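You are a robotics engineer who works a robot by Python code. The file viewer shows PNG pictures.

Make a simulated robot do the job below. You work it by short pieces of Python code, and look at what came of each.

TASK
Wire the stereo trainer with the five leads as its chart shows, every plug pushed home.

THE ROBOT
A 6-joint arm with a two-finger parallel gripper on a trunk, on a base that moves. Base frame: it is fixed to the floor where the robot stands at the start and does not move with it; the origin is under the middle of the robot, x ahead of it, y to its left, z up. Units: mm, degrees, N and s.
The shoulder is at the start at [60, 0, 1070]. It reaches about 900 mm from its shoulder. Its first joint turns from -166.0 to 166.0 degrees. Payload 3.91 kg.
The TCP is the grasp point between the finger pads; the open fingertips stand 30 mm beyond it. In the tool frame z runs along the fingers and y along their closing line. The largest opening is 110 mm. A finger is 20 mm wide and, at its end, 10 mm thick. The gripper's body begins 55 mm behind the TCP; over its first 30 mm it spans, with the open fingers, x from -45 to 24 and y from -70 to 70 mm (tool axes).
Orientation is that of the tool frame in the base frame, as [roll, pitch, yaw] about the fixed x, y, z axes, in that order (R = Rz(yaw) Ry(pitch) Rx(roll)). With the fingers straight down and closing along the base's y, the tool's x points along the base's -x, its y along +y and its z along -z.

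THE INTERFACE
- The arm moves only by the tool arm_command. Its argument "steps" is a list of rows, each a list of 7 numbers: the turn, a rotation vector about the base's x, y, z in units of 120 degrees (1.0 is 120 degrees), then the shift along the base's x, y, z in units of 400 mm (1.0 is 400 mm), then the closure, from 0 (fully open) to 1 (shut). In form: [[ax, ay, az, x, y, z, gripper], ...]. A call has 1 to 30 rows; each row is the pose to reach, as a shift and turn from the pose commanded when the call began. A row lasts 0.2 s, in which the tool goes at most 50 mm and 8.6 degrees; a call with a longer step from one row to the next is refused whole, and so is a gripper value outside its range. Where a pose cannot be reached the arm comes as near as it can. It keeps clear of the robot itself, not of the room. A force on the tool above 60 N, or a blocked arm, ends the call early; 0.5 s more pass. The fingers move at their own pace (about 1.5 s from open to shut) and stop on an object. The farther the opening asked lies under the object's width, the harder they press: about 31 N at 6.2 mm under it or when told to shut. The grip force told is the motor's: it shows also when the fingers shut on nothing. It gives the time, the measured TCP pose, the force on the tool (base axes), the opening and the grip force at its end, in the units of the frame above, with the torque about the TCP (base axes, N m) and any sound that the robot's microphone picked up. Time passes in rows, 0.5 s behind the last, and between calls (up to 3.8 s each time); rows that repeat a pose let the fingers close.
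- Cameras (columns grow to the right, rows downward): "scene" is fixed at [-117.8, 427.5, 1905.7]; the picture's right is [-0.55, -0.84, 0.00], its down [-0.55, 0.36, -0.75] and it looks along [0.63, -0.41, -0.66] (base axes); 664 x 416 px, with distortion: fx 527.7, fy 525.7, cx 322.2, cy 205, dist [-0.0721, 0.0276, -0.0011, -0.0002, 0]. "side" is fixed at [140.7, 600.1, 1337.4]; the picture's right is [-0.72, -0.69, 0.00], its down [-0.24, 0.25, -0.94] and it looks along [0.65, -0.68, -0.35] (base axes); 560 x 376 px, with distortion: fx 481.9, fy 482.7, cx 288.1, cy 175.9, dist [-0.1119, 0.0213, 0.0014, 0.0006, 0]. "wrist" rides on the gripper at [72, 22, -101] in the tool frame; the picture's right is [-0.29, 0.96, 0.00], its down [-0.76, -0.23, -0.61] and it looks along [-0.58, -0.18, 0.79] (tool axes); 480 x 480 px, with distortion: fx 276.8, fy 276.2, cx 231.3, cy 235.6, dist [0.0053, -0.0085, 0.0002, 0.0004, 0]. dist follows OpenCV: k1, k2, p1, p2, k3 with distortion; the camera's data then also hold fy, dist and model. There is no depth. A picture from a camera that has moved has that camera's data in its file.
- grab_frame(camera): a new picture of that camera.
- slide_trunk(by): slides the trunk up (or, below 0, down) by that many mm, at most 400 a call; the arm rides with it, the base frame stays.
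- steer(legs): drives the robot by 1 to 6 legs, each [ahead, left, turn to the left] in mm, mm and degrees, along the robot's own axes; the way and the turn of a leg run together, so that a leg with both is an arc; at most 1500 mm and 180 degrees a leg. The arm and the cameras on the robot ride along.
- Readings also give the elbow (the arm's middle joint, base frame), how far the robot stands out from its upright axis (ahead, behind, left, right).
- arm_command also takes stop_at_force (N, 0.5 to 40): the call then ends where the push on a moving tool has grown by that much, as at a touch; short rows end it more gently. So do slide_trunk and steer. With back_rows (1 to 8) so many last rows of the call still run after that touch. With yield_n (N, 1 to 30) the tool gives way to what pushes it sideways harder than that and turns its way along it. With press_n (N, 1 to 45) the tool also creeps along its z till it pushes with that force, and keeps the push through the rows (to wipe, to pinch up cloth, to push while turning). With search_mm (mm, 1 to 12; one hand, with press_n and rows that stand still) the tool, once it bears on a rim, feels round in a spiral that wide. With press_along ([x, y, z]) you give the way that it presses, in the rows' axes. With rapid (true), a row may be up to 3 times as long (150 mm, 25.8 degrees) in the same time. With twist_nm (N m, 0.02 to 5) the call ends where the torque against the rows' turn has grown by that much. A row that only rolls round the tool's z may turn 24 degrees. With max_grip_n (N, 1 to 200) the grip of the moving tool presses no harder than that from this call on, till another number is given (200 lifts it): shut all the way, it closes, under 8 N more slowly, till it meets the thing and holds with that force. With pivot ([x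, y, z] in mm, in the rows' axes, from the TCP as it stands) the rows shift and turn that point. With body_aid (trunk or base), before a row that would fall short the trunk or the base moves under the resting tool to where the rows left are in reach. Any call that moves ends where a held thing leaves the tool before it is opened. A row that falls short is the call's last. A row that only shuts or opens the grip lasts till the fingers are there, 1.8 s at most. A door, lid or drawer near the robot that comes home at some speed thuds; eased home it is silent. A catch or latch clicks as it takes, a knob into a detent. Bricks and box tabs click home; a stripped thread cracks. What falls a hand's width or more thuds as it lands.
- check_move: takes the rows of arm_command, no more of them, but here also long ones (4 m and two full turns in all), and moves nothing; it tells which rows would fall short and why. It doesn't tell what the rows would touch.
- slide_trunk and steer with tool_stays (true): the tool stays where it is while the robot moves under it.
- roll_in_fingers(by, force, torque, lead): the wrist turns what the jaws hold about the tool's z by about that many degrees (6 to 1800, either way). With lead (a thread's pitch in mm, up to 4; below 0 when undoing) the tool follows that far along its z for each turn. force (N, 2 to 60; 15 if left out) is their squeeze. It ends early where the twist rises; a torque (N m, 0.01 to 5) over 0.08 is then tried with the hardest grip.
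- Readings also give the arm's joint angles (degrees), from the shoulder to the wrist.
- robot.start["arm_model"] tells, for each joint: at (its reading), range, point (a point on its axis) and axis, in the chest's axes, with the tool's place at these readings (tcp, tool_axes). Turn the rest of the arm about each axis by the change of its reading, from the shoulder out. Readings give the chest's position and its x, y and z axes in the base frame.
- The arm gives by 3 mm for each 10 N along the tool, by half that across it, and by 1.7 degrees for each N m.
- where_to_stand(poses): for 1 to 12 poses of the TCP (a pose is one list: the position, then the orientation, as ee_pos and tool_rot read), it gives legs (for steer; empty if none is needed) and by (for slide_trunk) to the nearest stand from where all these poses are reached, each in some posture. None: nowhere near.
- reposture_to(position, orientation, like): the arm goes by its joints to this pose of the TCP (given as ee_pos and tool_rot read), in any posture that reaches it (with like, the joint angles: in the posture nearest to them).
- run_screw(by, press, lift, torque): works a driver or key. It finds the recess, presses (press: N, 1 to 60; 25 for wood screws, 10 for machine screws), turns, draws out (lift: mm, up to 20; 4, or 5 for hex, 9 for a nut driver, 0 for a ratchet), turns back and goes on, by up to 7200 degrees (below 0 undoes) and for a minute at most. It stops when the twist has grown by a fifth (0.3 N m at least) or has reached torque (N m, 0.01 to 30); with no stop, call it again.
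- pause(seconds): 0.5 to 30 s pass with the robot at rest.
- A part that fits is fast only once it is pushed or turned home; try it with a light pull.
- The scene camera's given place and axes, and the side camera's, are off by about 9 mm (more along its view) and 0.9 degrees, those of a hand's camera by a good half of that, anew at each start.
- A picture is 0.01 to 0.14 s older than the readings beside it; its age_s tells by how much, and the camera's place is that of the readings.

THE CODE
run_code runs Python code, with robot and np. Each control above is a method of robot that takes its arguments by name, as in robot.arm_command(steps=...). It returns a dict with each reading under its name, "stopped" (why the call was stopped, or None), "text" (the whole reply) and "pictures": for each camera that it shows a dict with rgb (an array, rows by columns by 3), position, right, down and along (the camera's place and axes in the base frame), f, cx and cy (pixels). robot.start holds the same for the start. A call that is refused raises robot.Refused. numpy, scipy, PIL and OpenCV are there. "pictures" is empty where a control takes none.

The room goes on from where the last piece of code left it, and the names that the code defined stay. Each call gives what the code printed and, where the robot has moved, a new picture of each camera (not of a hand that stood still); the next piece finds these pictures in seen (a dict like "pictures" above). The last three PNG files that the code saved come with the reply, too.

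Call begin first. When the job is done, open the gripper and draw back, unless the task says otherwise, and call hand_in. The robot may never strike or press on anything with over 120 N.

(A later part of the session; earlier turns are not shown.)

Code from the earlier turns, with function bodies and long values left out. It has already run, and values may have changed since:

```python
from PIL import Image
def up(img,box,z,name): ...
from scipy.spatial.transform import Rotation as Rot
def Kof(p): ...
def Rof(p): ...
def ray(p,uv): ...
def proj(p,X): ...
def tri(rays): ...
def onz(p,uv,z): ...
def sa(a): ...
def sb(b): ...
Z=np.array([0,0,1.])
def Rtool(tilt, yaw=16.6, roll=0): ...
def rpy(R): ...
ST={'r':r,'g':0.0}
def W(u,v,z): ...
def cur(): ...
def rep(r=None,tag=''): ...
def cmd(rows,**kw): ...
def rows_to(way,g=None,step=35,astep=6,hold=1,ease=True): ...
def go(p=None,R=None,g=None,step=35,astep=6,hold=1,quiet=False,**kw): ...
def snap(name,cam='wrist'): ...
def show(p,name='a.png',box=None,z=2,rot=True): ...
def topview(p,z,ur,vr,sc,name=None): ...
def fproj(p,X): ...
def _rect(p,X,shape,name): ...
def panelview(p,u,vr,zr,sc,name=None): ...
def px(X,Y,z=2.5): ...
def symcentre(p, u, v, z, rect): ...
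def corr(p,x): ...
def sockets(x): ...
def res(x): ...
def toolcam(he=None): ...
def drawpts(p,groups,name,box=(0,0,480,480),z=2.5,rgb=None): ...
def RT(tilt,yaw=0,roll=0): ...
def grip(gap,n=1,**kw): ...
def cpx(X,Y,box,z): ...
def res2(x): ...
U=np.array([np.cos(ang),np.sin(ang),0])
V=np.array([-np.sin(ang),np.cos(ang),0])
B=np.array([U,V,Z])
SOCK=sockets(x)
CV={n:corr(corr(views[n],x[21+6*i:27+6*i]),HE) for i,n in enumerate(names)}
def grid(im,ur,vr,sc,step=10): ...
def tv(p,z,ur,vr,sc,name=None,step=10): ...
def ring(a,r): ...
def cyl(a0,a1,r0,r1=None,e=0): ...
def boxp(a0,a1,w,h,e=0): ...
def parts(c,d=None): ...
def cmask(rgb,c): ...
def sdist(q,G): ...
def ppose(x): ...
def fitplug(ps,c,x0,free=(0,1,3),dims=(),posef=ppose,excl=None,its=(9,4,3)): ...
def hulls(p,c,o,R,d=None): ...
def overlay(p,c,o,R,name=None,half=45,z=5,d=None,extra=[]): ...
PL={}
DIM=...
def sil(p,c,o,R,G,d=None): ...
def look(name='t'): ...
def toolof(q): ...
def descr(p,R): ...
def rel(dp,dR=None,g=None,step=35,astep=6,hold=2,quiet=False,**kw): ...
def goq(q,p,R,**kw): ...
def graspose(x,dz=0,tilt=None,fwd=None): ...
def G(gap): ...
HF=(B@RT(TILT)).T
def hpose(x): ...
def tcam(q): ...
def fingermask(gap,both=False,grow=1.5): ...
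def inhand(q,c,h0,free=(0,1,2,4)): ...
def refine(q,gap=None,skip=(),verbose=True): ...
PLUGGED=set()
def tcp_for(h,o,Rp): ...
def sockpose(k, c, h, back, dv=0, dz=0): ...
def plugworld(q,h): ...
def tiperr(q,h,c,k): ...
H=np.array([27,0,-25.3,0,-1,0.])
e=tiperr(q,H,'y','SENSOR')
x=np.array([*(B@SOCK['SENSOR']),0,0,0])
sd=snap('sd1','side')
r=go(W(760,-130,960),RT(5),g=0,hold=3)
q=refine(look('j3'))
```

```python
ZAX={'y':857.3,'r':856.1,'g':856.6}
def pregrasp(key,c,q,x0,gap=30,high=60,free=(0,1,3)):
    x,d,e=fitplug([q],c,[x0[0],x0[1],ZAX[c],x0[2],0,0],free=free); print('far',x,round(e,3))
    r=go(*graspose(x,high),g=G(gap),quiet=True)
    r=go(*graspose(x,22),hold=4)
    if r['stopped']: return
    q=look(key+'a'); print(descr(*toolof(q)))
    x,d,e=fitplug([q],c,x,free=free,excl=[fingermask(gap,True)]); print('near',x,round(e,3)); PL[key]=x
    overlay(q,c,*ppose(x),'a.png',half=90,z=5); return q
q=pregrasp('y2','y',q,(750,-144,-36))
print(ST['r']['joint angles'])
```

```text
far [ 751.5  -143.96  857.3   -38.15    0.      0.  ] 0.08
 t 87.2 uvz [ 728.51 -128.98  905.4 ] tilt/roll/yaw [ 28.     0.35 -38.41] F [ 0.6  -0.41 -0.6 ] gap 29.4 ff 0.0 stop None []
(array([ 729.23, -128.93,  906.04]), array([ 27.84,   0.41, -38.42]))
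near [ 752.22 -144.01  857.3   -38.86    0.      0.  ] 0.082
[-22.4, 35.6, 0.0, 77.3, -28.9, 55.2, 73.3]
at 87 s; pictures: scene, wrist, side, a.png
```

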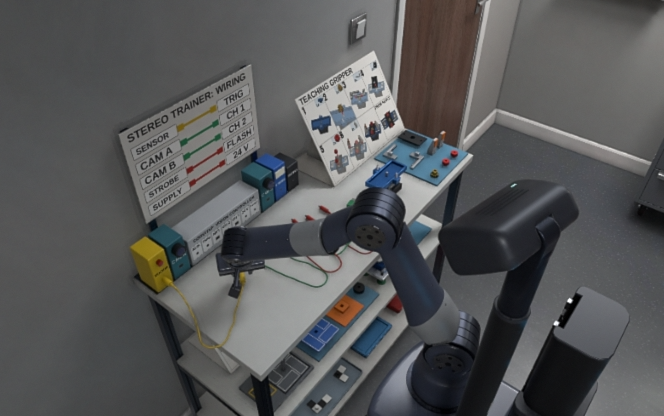

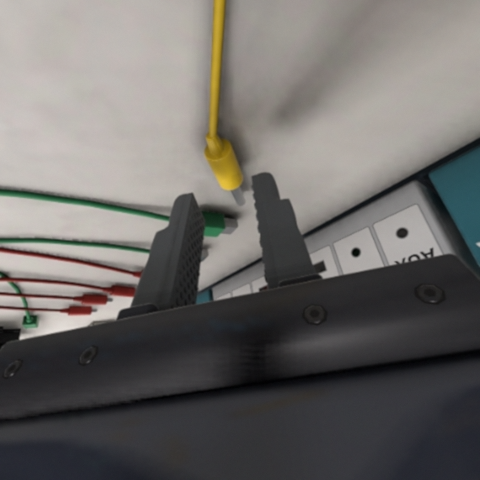

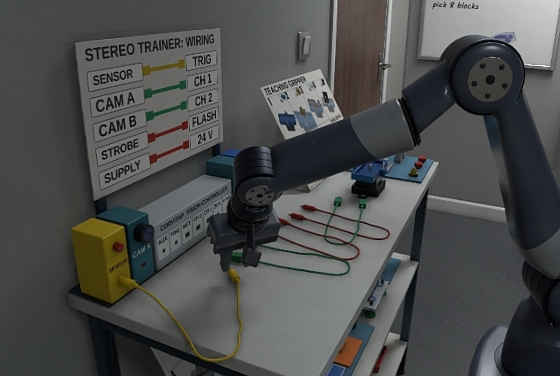

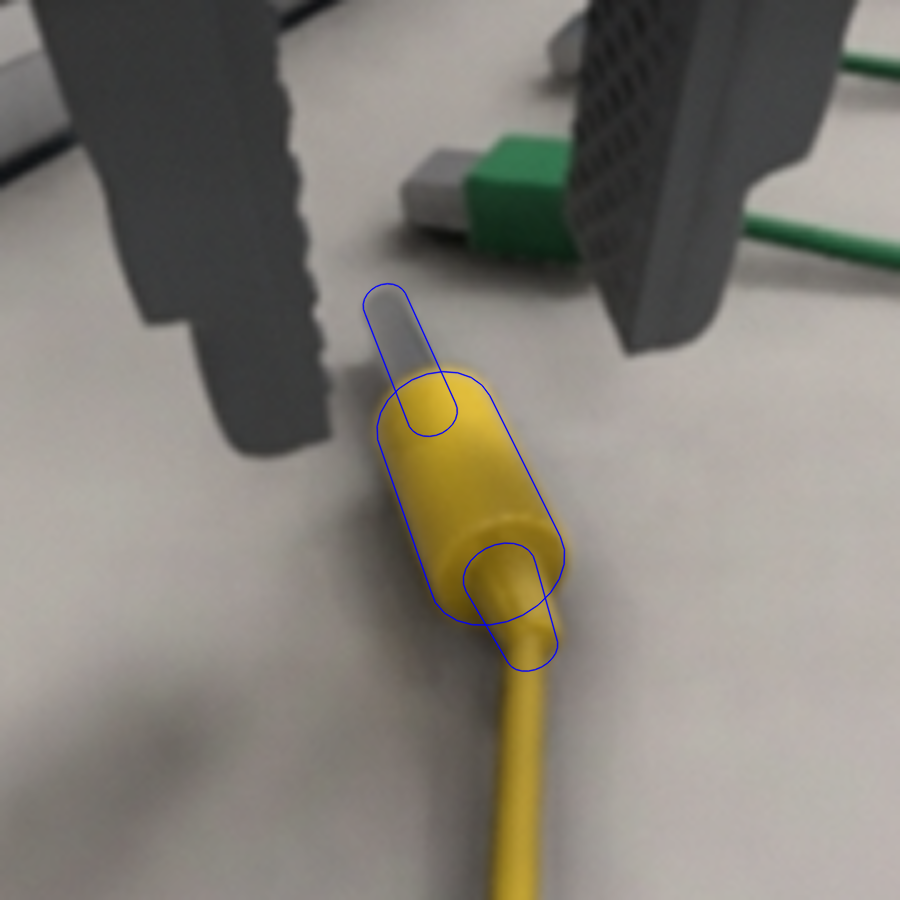

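```python
x,d,e=fitplug([CV['j3'],q],'y',PL['y2'],free=(0,1,2,3,4)); print(x,e)
x1,d,e=fitplug([q],'y',PL['y2'],free=(0,1,3,4)); print(x1,e)
Image.fromarray(np.hstack([overlay(qq,'y',*ppose(x),half=55,z=6) for qq in (CV['j3'],q)])).save('a.png')
show(seen['side'],'b.png',(200,245,270,300),12,False)
```

```text
[ 752.73 -145.1   857.29  -37.06   12.94    0.  ] 0.2802745306094444
[ 752.54 -144.26  857.3   -38.54    1.55    0.  ] 0.07762500404916067
at 87 s; pictures: a.png, b.png
```

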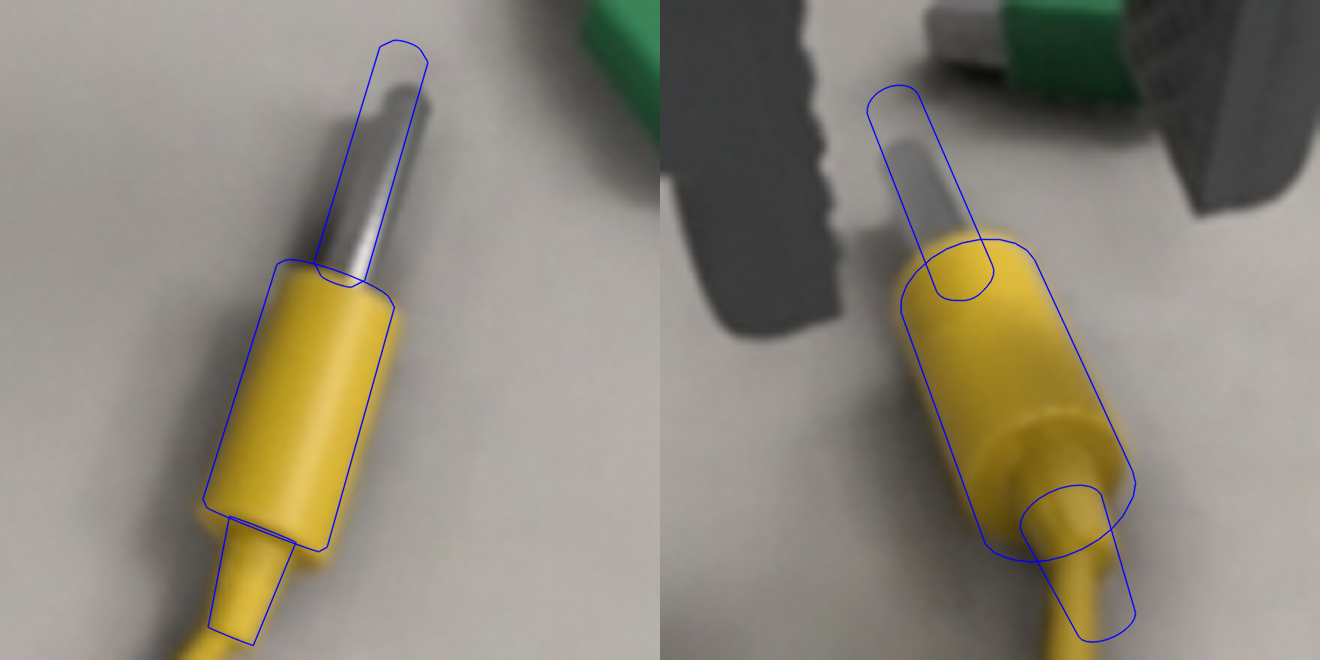

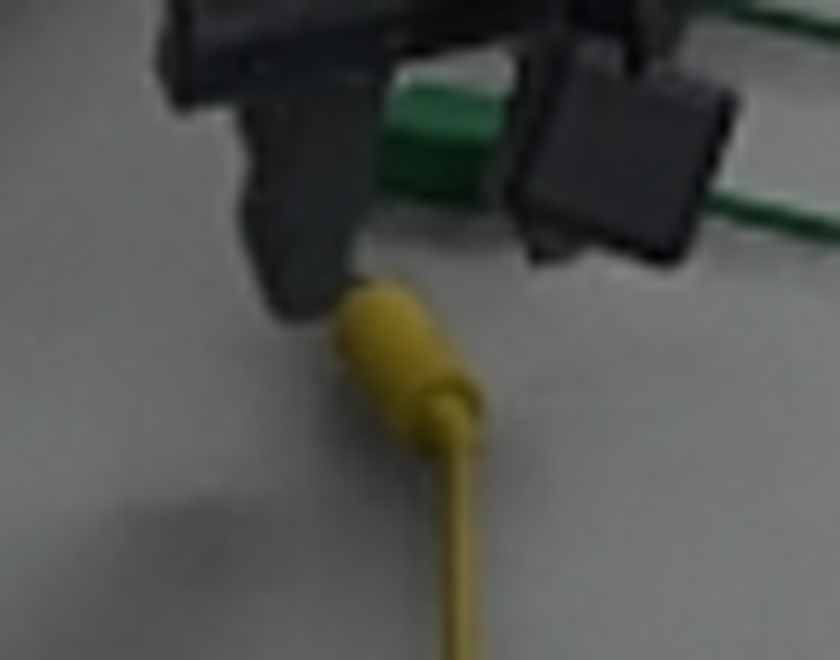

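```python
def parts(c,d=None):
    d=d or DIM[c];L=d['L']
    body=boxp(-L,0,d['w'],d['h'],.9) if c=='g' else cyl(-L,0,d['w']/2,e=.7)
    pin=boxp(0,d['pl'],d['pw'],d['ph']) if c=='g' else cyl(0,d['pl'],d['pw']/2,e=1.2)
    return body,cyl(-L-10,-L,2.6,3.9),pin
def grasp(key,c,q,lift=30,fwd=None):
    x=PL[key];gap=ST['r']['finger_gap']
    r=goq(q,*graspose(x,7,fwd=fwd),hold=4,step=8,quiet=True)
    q=look(key+'b')
    x,d,e=fitplug([q],c,x,free=(0,1,3),excl=[fingermask(gap,True)],its=(5,3)); print('low',x,round(e,3),descr(*toolof(q)))
    im0=overlay(q,c,*ppose(x),half=45,z=5)
    p,R=graspose(x,0,fwd=fwd);p0,R0=toolof(q);dp=p-p0
    r=rel([dp[0],dp[1],dp[2]+3],R@R0.T,hold=1,quiet=True)
    r=rel([0,0,-5],step=1,hold=0,stop_at_force=2.5)
    r=rel([0,0,.4],hold=1,quiet=True)
    q1=look(key+'c'); pt,Rt=toolof(q1); o,Rp=ppose(x)
    hh=HF.T@Rt.T@(o-pt); e=Rot.from_matrix(HF.T@Rt.T@Rp).as_euler('ZYX',degrees=True); print('expected in hand',hh,e*[1,-1,1])
    r=grip(0,2); rep()
    q0=look(key+'d')
    r=rel(W(0,0,lift),step=10,hold=3)
    q=look(key+'e')
    h0=np.array([hh[0],0,ZAX[c]-881.7-.5,0,-e[1],0])
    h=inhand(q,c,h0,(1,2))
    Image.fromarray(np.hstack([im0,overlay(tcam(q0),c,*hpose(h),half=45,z=5),overlay(tcam(q),c,*hpose(h),half=45,z=5)])).save('a.png')
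    return h
h=grasp('y2','y',q)
```

```text
low [ 750.49 -141.94  857.3   -38.71    0.      0.  ] 0.107 (array([ 731.28, -125.79,  886.85]), array([ 27.94,  -0.21, -38.46]))
 t 90.7 uvz [ 728.72 -124.62  880.9 ] tilt/roll/yaw [ 28.1    0.09 -38.95] F [-0.03 -0.09  0.4 ] gap 29.4 ff 0.1 stop None []
expected in hand [ 27.57  -0.84 -23.46] [ 0.33 -0.09 -0.13]
 t 92.2 uvz [ 728.78 -124.43  881.1 ] tilt/roll/yaw [ 28.1  -0.  -39. ] F [ 0.66 -0.22  0.5 ] gap 13.0 ff 31.0 stop None []
 t 93.5 uvz [ 729.82 -124.46  912.  ] tilt/roll/yaw [ 28.1  -0.  -39. ] F [-1.11 -0.15 -1.2 ] gap 13.0 ff 30.8 stop None []
inhand [ 27.57   0.22 -22.48   0.    -0.09   0.  ] 0.224
at 94 s; pictures: scene, wrist, side, a.png
```

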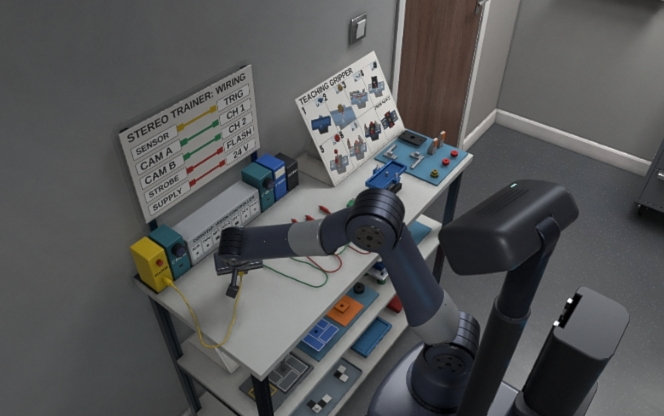

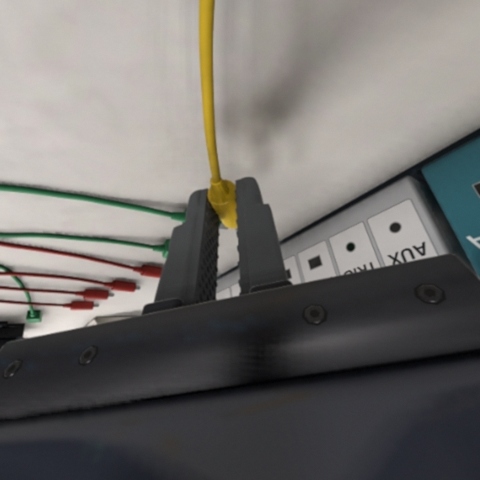

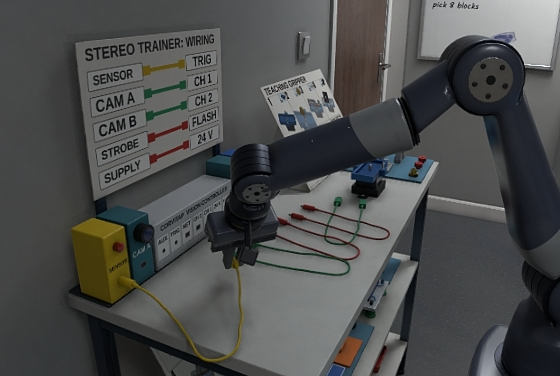

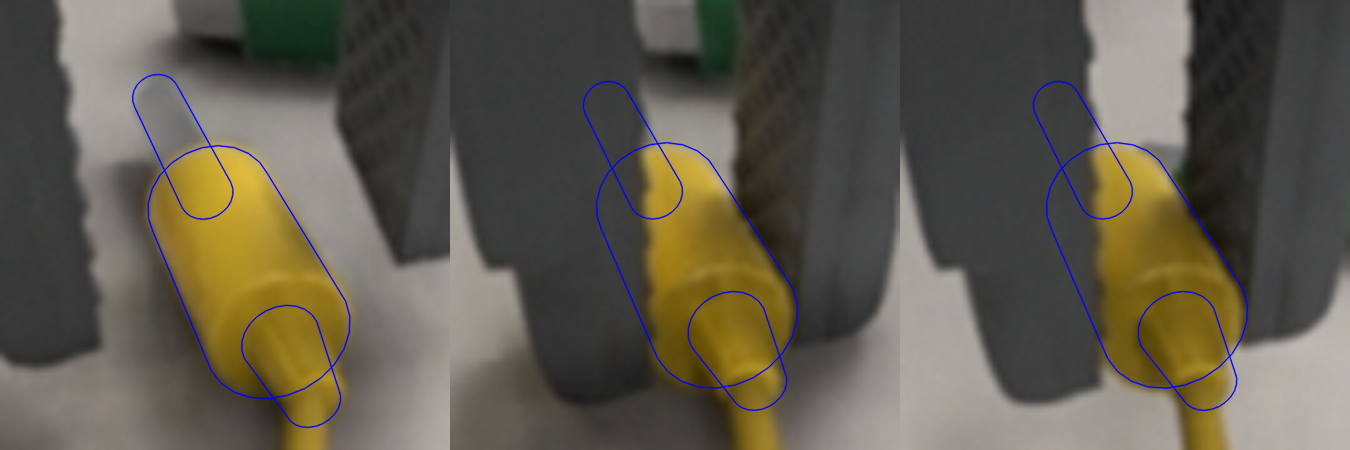

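```python
def rings(c,h):
    o,R=hpose(h);d=DIM[c];L=d['L']
    if c=='g':
        rc=lambda a:np.array([[a,d['w']/2,d['h']/2],[a,-d['w']/2,d['h']/2],[a,-d['w']/2,-d['h']/2],[a,d['w']/2,-d['h']/2]])
        P=[rc(0),rc(-L),ring(-L-10,2.7)]
    else: P=[ring(0,d['w']/2),ring(-L,d['w']/2),ring(-L-10,2.7)]
    return [(p@R.T+o,(0,0,255),True) for p in P]
bx2=(195,160,255,240)
def enh(q):
    t=tcam(q);t['rgb']=(255*(q['rgb']/255.)**.7).astype(np.uint8);return t
ims=[drawpts(enh(CV['y1e']),rings('y',H),None,bx2,8),drawpts(enh(CV['y2e']),rings('y',h),None,bx2,8),drawpts(enh(CV['y2e']),[],None,bx2,8)]
Image.fromarray(np.hstack(ims)).save('a.png')
```

```text
at 94 s; pictures: a.png
```

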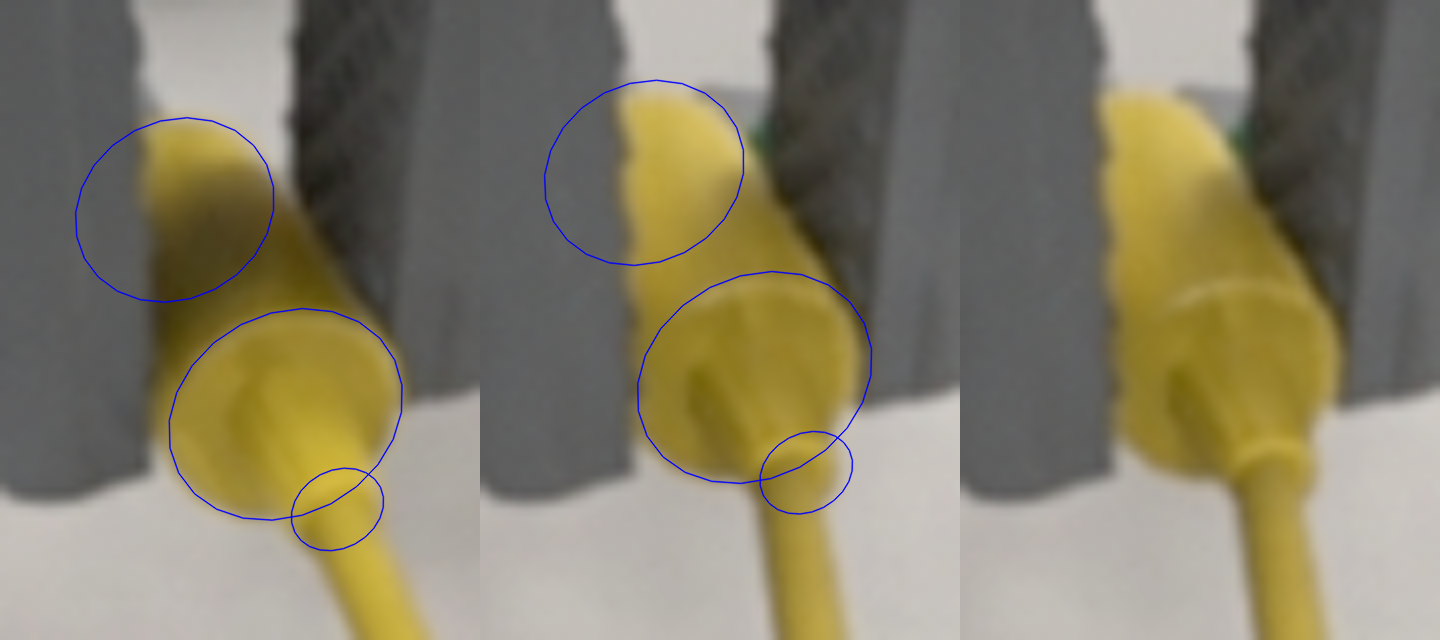

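```python
for n in ('y2c','y2d'):
    q=refine(CV[n],29.4 if n=='y2c' else 13); pt,Rt=toolof(q); print(descr(pt,Rt),HF.T@Rt.T@(W(751.5,-143.96,857.3)-pt))
h=np.array([30.3,0,-24.3,0,0,0])
ims=[drawpts(enh(CV['y2e']),rings('y',hh),None,bx2,8) for hh in (h,h+[1.5,0,-.7,0,0,0],h+[0,0.3,0,0,-1,0])]
Image.fromarray(np.hstack(ims)).save('a.png')
```

```text
no sockets
(array([ 729.55, -123.95,  880.72]), array([ 28.09,   0.13, -39.04])) [ 29.62  -1.77 -23.46]
no sockets
(array([ 729.48, -123.77,  880.94]), array([ 28.09,   0.07, -39.04])) [ 29.78  -1.84 -23.68]
at 94 s; pictures: a.png
```

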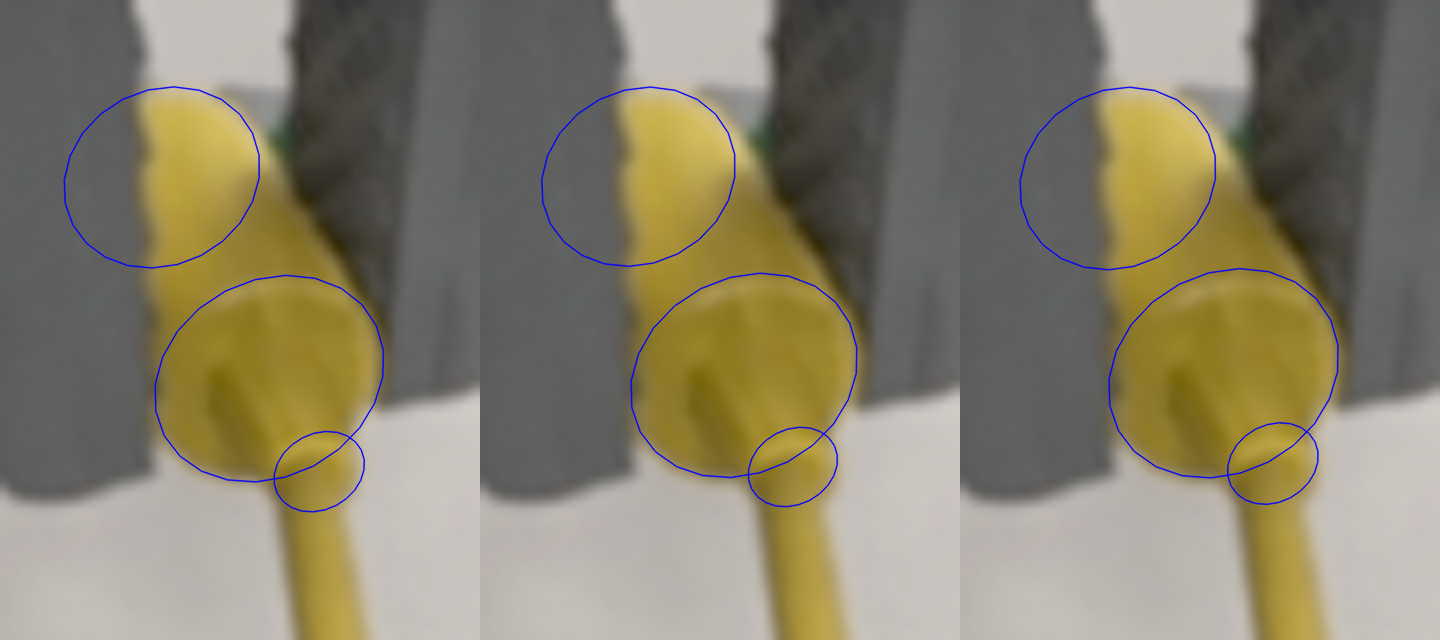

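```python
def align(k,c,h,tol=.55,n=4,start=14):
    pl=DIM[c]['pl']
    r=go(*sockpose(k,c,h,pl+start),step=20,astep=5,hold=4)
    if r['stopped']: return None
    back=[start-5,start-8,start-9,start-9.5,start-10]
    for i in range(n+1):
        q=refine(look('i'),verbose=False); e=tiperr(q,h,c,k)
        if i>0 and max(abs(e[1]),abs(e[2]))<tol or i==n: break
        p,R=sockpose(k,c,h,pl+back[i]);p0,R0=toolof(q);dp=B@(p-p0)
        if i==0: r=rel(W(dp[0],dp[1]*.8,dp[2]*.8),R@R0.T,hold=4,quiet=True)
        else: r=rel(W(dp[0],-e[1]*.7,-e[2]*.7),hold=4,quiet=True)
    return q,e
def feed(k,c,h,d,f,step=1.2):
    r=rel(W(d,0,0),step=step,hold=0,stop_at_force=f)
    q=refine(look('i'),verbose=False); e=tiperr(q,h,c,k); return q,e
H=np.array([30.5,.2,-24.4,0,0,0])
q,e=align('TRIG','y',H)
overlay(q,'y',*plugworld(q,H),'a.png',half=70,z=6,extra=[([SOCK['TRIG']],(255,0,0),None)])
q,e=feed('TRIG','y',H,-e[0]+10,5)
```

```text
t 96.0 uvz [ 799.94 -143.13  913.8 ] tilt/roll/yaw [28.1 -0.  -0. ] F [-0.03 -0.73  0.  ] gap 13.1 ff 31.2 stop None []
tip-socket [-14.07  -0.85  -0.13] yaw,pitch,roll [-0.01  0.05  0.05]
tip-socket [-9.16 -0.35  0.04] yaw,pitch,roll [-0.03  0.08  0.06]
 t 100.7 uvz [ 824.48 -142.67  914.1 ] tilt/roll/yaw [28.3   0.09  0.05] F [-1.38  1.84  1.2 ] gap 13.1 ff 31.3 stop None []
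tip-socket [9.98 0.66 0.2 ] yaw,pitch,roll [0.1  0.26 0.12]
at 101 s; pictures: scene, wrist, side, a.png
```

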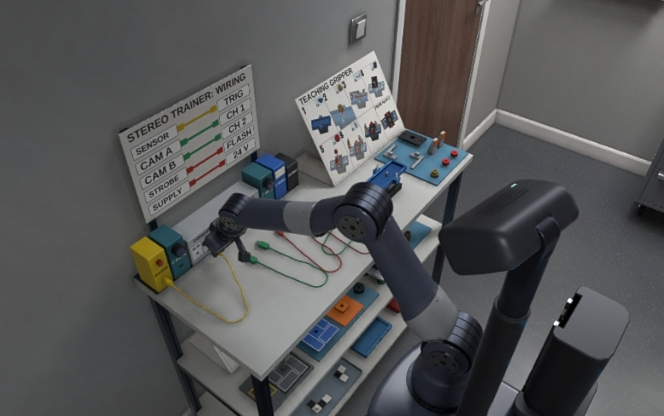

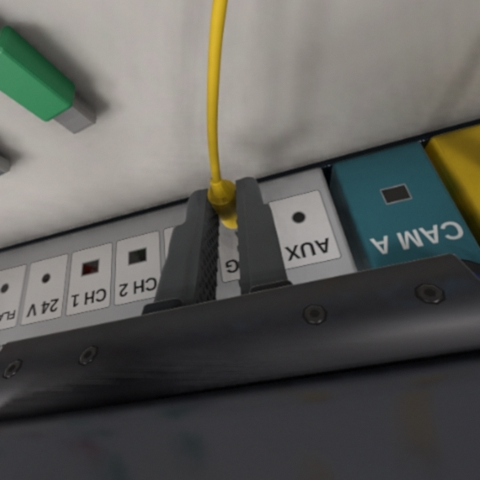

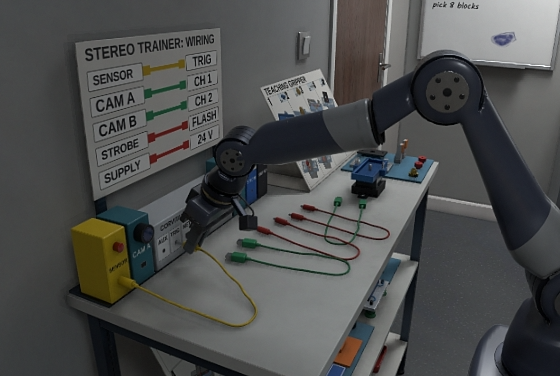

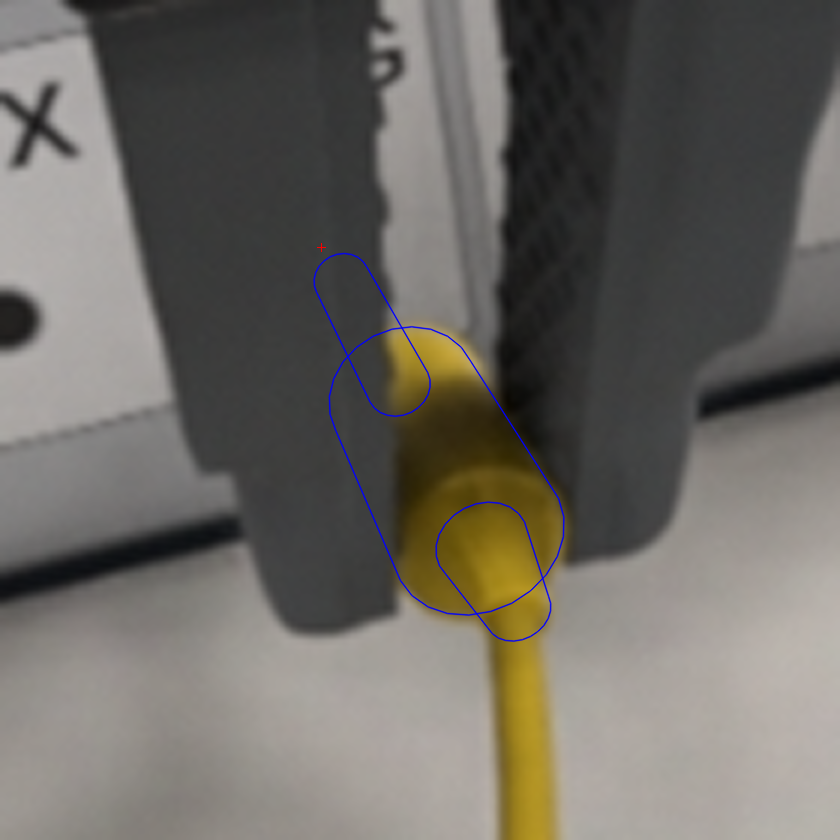

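```python
q,e=feed('TRIG','y',H,30-e[0]+5,18)
r=robot.pause(seconds=.6);ST['r']=r;rep(); print(B@np.array(r['mean force']))
overlay(q,'y',*plugworld(q,H),'a.png',half=70,z=6,extra=[([SOCK['TRIG']],(255,0,0),None)]);
```

```text
t 105.2 uvz [ 844.09 -141.82  914.5 ] tilt/roll/yaw [27.5  0.  -0. ] F [-12.46  -0.95   2.7 ] gap 13.1 ff 30.8 stop None ['heard: snap']
tip-socket [30.79  0.51  0.16] yaw,pitch,roll [-0.03 -0.32  0.04]
 t 105.8 uvz [ 844.09 -141.82  914.5 ] tilt/roll/yaw [27.5  0.  -0. ] F [-12.81  -1.36   2.8 ] gap 13.1 ff 30.7 stop None []
[-11.72  -0.88   2.1 ]
at 106 s; pictures: scene, wrist, side, a.png
```

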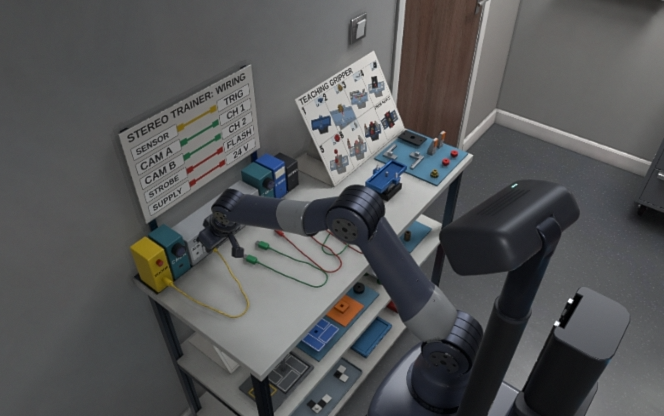

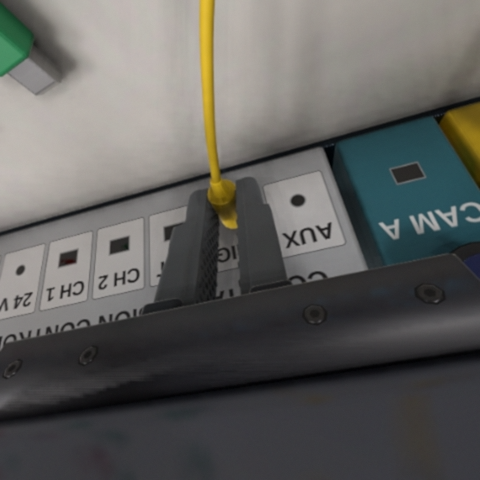

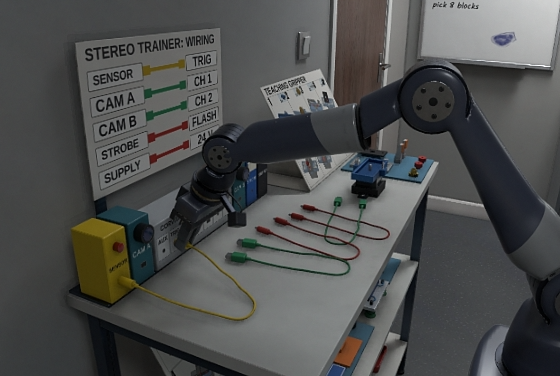

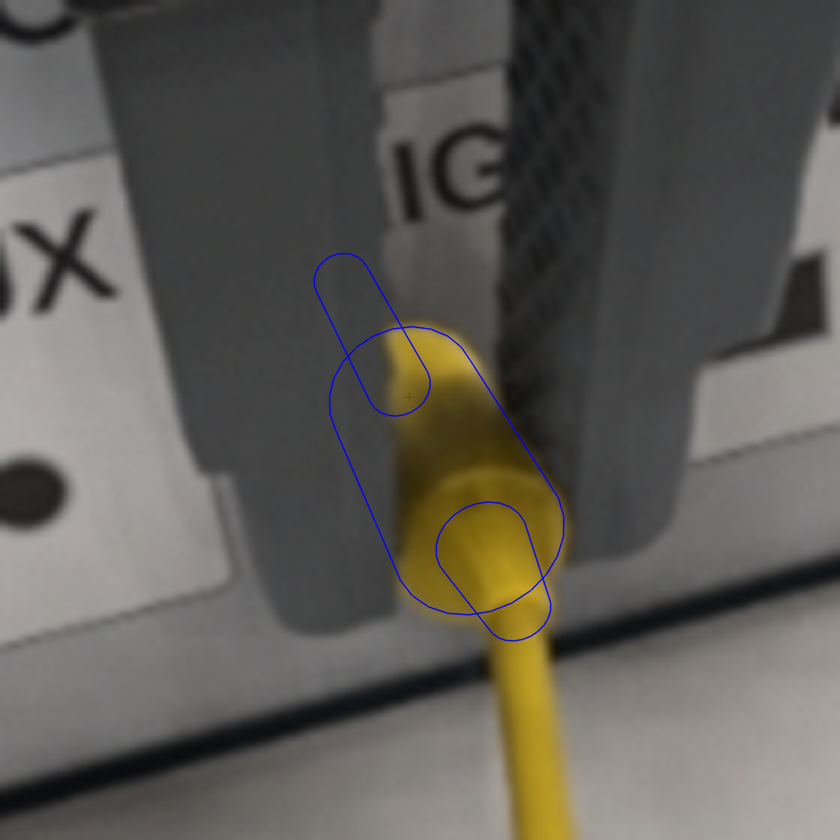

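```python
def release(k,c,ease=3.5,gap=None):
    gap=gap or DIM[c]['w']+6
    r=rel(W(-ease,0,0),step=1.5,hold=1)
    r=grip(gap,2)
    r=rel(W(-12,0,25),step=8,hold=1)
    PLUGGED.add(k)
def check(k,c,name='a.png',dv=-20):
    S=B@SOCK[k]
    r=go(W(800,S[1]+dv*.5,960),RT(15),hold=0,quiet=True)
    r=go(W(795,S[1]+dv,965),RT(-3),g=0,hold=4)
    q=refine(look('chk'+k)); x=np.array([*S,0,0,0])
    im=overlay(q,c,*ppose(x),None,half=40,z=7)
    ce=fproj(q,(SOCK[k]-5*U)[None])[0];x0=int(np.clip(ce[0]-40,0,400));y0=int(np.clip(ce[1]-40,0,400))
    Image.fromarray(np.hstack([im,drawpts(q,[],None,(x0,y0,x0+80,y0+80),7)])).save(name); return q
release('TRIG','y'); q=check('TRIG','y')
r=go(W(780,-240,960),RT(0),hold=4); q=refine(look('j4'))
ims=[]
for k in('g1','g2'):
    x,d,e=fitplug([q],'g',[*PL[k][:2],856.6,PL[k][3],0,0]); print(k,x,e); PL[k]=x; ims.append(overlay(q,'g',*ppose(x),half=45,z=7))
Image.fromarray(np.hstack(ims)).save('b.png')
```

```text
t 106.7 uvz [ 844.06 -141.91  914.4 ] tilt/roll/yaw [27.8  0.  -0.1] F [-4.24  0.27  0.3 ] gap 13.1 ff 30.9 stop None []
 t 109.1 uvz [ 833.18 -142.56  937.9 ] tilt/roll/yaw [27.7   0.09  0.15] F [ 0.41 -0.03 -0.7 ] gap 20.1 ff 0.1 stop None []
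 t 111.8 uvz [ 795.55 -163.29  964.5 ] tilt/roll/yaw [-2.8 -0.1  0.1] F [ 0.03  0.09 -0.1 ] gap 109.5 ff 0.0 stop None []
refine [('AUX', -0.56, 0.16), ('NET', -0.45, 0.17), ('CH2', -0.5, 0.19), ('CH1', -0.5, 0.25)] shift [-0.05  0.4  -0.08] res 0.06
 t 113.3 uvz [ 778.91 -238.95  960.6 ] tilt/roll/yaw [-0.2 -0.1 -0.4] F [-0.6   0.41 -0.4 ] gap 109.5 ff 0.1 stop None []
refine [('NET', -0.52, 0.99), ('CH2', -0.45, 0.88), ('CH1', -0.34, 0.73), ('24V', -0.32, 0.56), ('FLASH', -0.37, 0.48)] shift [-0.26  0.32 -0.4 ] res 0.06
g1 [ 780.58 -195.93  856.6     9.29    0.      0.  ] 0.1586015903453982
g2 [ 790.37 -255.24  856.6     9.52    0.      0.  ] 0.07238916050593494
at 113 s; pictures: scene, wrist, side, a.png, b.png
```

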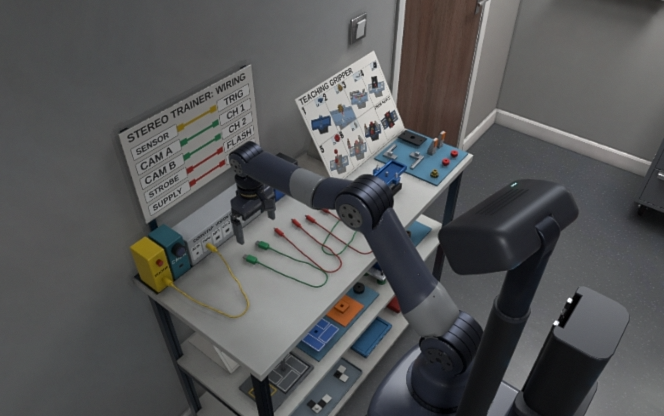

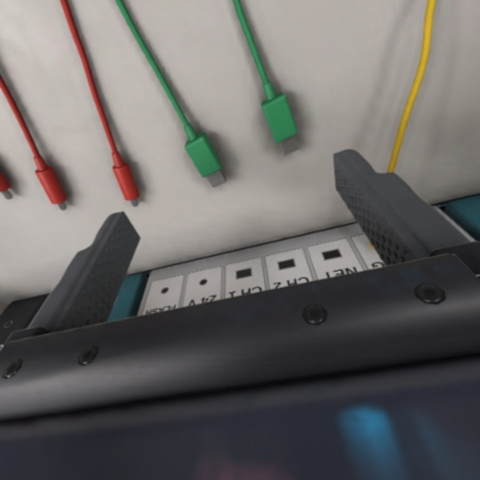

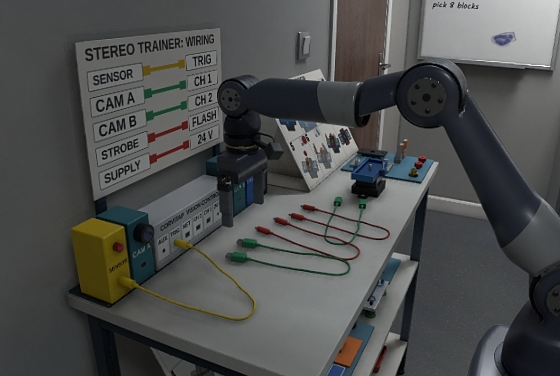

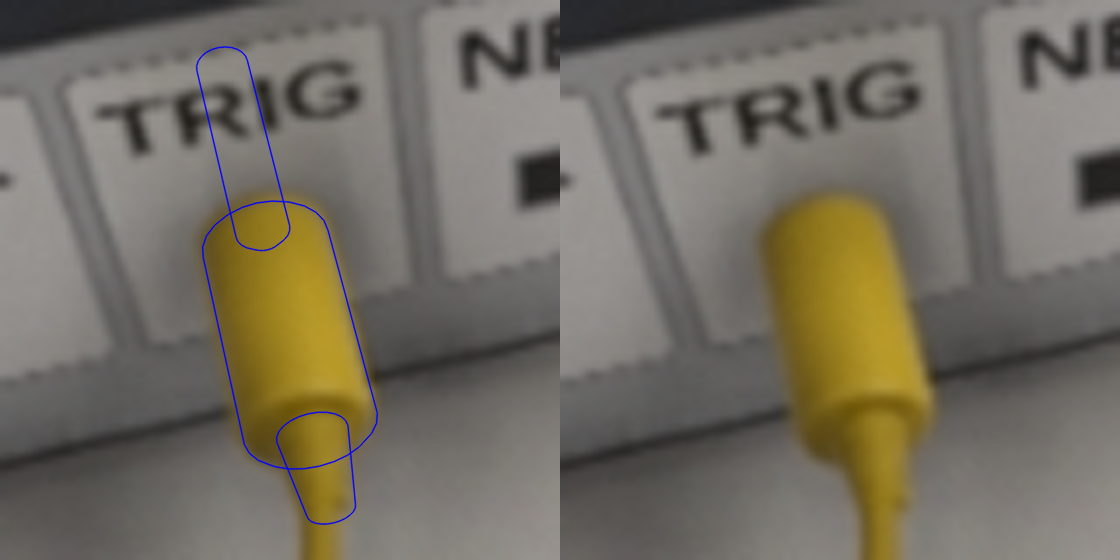

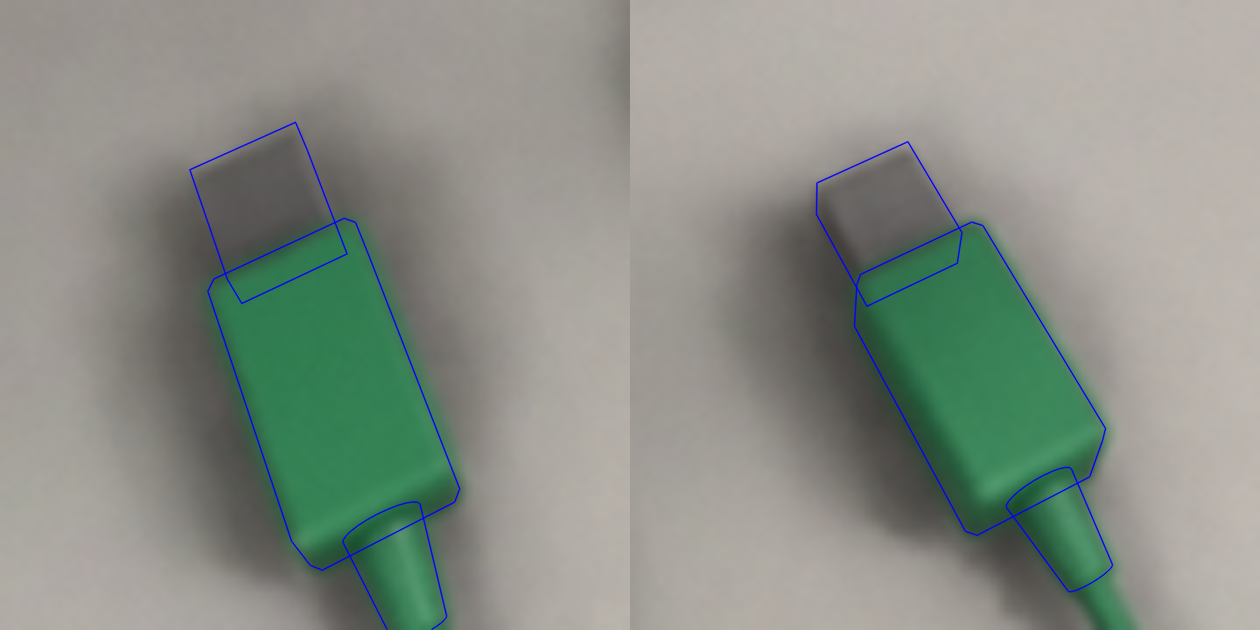

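```python
def best(q,gap):
    q2=refine(q,gap,verbose=False); p,R=toolof(q2)
    if q2 is q: p=(p+cur()[0])/2
    return q2,p,R
def pick(key,c,gap=30,lift=30,high=55,fwd=None,stop_before=False):
    x=np.array(PL[key],float)
    r=go(*graspose(x,high,fwd=fwd),g=G(gap),quiet=True)
    r=go(*graspose(x,20,fwd=fwd),hold=4,quiet=True)
    if r['stopped']: return
    q,p0,R0=best(look(key+'a'),gap)
    x2,d,e=fitplug([q],c,x,free=(0,1,3),excl=[fingermask(gap,True)],its=(7,4,3)); print('near',x2,round(e,3),'top',x)
    if np.linalg.norm(x2[:2]-x[:2])>5 or abs(x2[3]-x[3])>5:
        overlay(q,c,*ppose(x),'a.png',half=90,z=5); print('MISMATCH'); return
    p,R=graspose(x,6,fwd=fwd)
    r=rel(p-p0,R@R0.T,hold=4,step=8,quiet=True)
    q,p0,R0=best(look(key+'b'),gap)
    im0=overlay(q,c,*ppose(x),half=45,z=5)
    p,R=graspose(x,0,fwd=fwd);dp=p-p0
    r=rel([dp[0]*.7,dp[1]*.7,dp[2]+2.5],hold=1,quiet=True)
    r=rel([0,0,-3.5],step=.8,hold=0,stop_at_force=2.5)
    if r['stopped']: r=rel([0,0,.3],hold=1,quiet=True)
    r=grip(0,2); rep()
    q0,pt,Rt=best(look(key+'d'),r['finger_gap']); o,Rp=ppose(x)
    hh=HF.T@Rt.T@(o-pt); e=Rot.from_matrix(HF.T@Rt.T@Rp).as_euler('ZYX',degrees=True); print('expected in hand',hh,e*[1,-1,1])
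    r=rel(W(0,0,lift),step=10,hold=3)
    q=look(key+'e')
    h0=np.array([hh[0],0,hh[2],0,-e[1],0])
    h=inhand(q,c,h0,(2,))
    Image.fromarray(np.hstack([im0,overlay(tcam(q0),c,*hpose(h),half=45,z=5),overlay(tcam(q),c,*hpose(h),half=45,z=5)])).save('a.png')
    Image.fromarray(np.hstack([drawpts(enh(q),rings(c,h0),None,bx2,8),drawpts(enh(q),rings(c,h),None,bx2,8),drawpts(enh(q),[],None,bx2,8)])).save('b.png')
    return h
h=pick('g2','g',gap=32)
```

```text
near [ 789.99 -255.39  856.6     9.18    0.      0.  ] 0.119 top [ 790.37 -255.24  856.6     9.52    0.      0.  ]
no sockets
 t 119.8 uvz [ 764.78 -259.18  880.8 ] tilt/roll/yaw [28.   0.   9.3] F [-0.95  0.   -0.3 ] gap 32.0 ff 0.1 stop stopped in row 5: the force on the tool changed by as much as was asked; the commanded pose now lies on the row's line, as far along as the tool got []
 t 121.3 uvz [ 764.37 -258.2   882.1 ] tilt/roll/yaw [27.9   0.09  9.25] F [-0.6   0.73 -0.5 ] gap 15.7 ff 30.3 stop None []
no sockets
expected in hand [ 26.25  -1.21 -25.3 ] [ 0.1   0.03 -0.  ]
 t 122.8 uvz [ 763.01 -258.79  910.2 ] tilt/roll/yaw [27.9   0.09  9.25] F [ 0.32  0.31 -0.6 ] gap 15.7 ff 31.5 stop None []
inhand [ 26.25   0.   -24.91   0.     0.03   0.  ] 0.157
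at 123 s; pictures: scene, wrist, side, a.png, b.png
```

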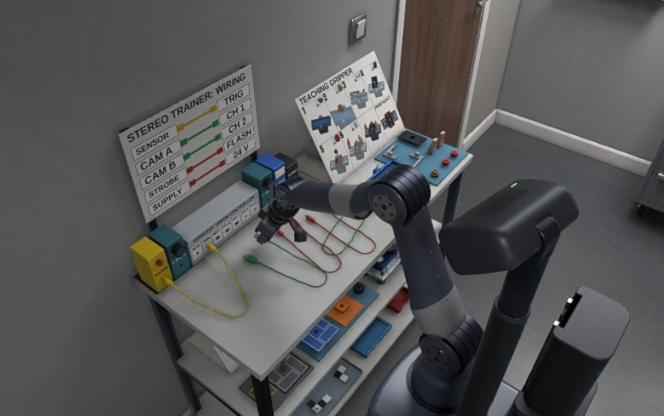

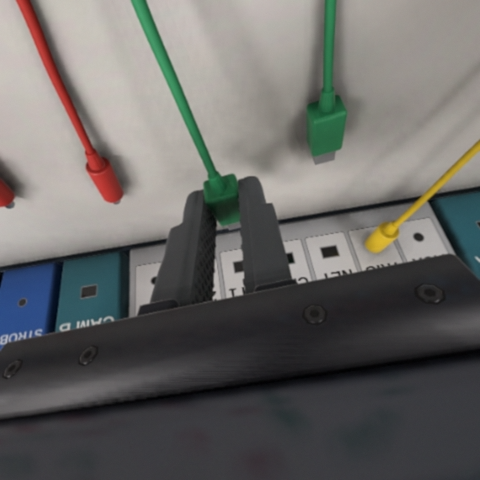

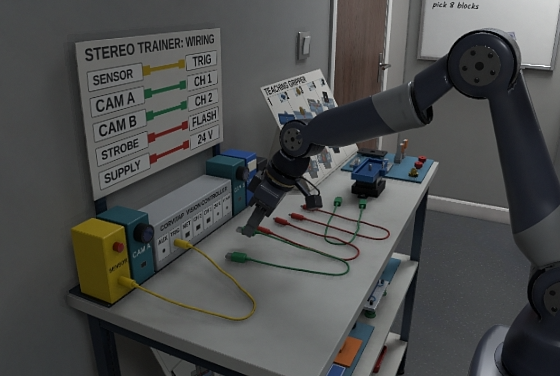

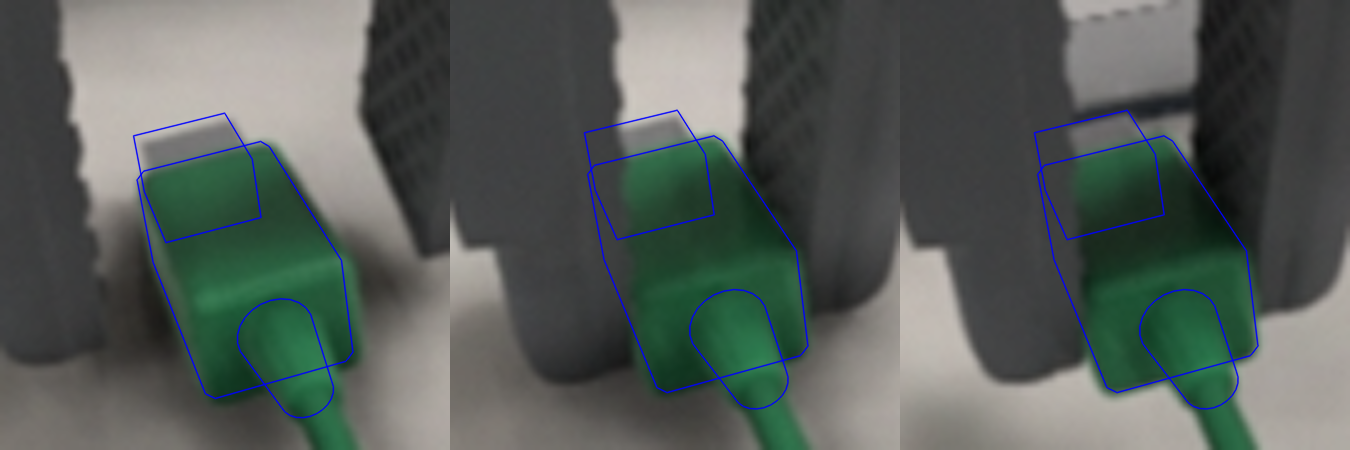

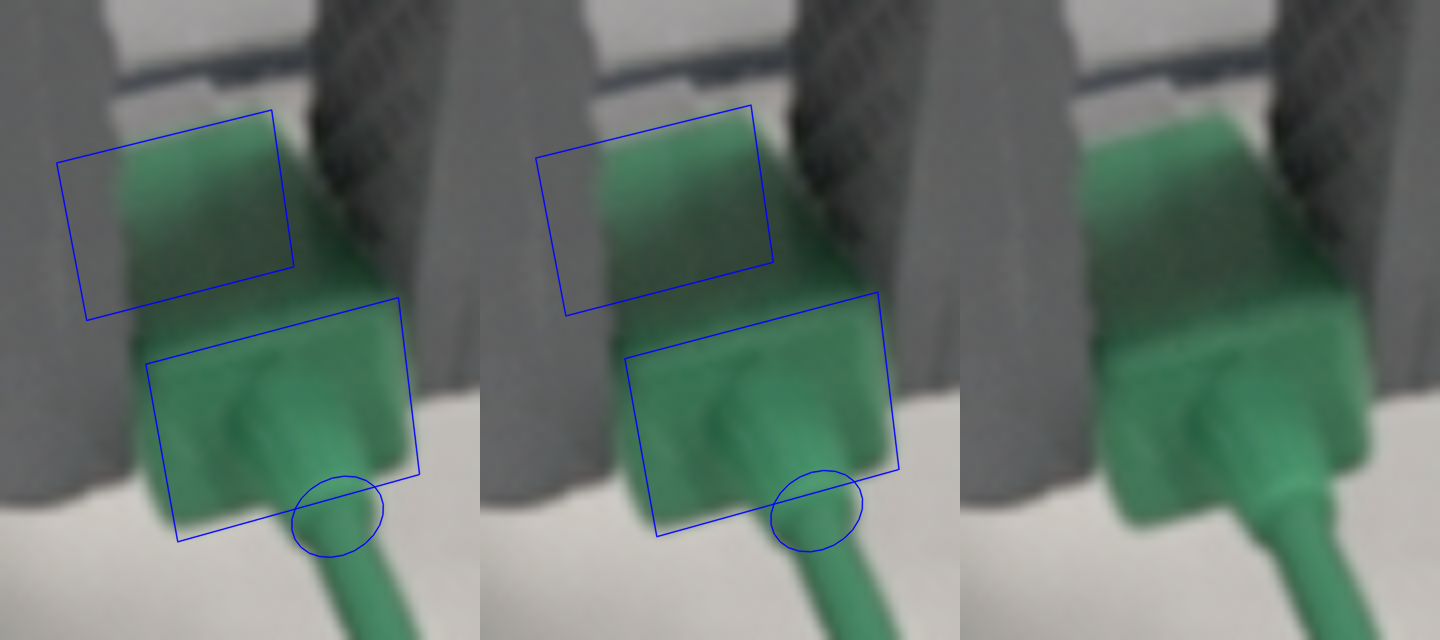

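```python
DIM['g'].update(pl=12,pw=11.3,ph=7.8)
H=np.array([27,.3,-25.2,0,0,0])
q,e=align('CH1','g',H,tol=.45)
overlay(q,'g',*plugworld(q,H),'a.png',half=70,z=6,extra=[([SOCK['CH1']+V*a+Z*b for a,b in((6.5,4.5),(-6.5,4.5),(-6.5,-4.5),(6.5,-4.5))],(255,0,0),True)])
q,e=feed('CH1','g',H,-e[0]+5,5,step=1)
```

```text
t 124.3 uvz [ 822.45 -253.47  916.3 ] tilt/roll/yaw [28.2  -0.09 -0.15] F [ 0.44  0.06 -0.9 ] gap 15.7 ff 30.1 stop None []
tip-socket [-12.19   0.67   1.58] yaw,pitch,roll [-0.15  0.13 -0.1 ]
tip-socket [-8.48  0.1   0.17] yaw,pitch,roll [ 0.42  0.13 -0.1 ]
 t 128.5 uvz [ 837.88 -254.05  914.2 ] tilt/roll/yaw [27.9  -0.27  0.16] F [-4.06 -1.69  0.4 ] gap 15.6 ff 31.1 stop None []
tip-socket [ 3.38  0.18 -0.11] yaw,pitch,roll [ 0.38 -0.11 -0.11]
at 129 s; pictures: scene, wrist, side, a.png
```

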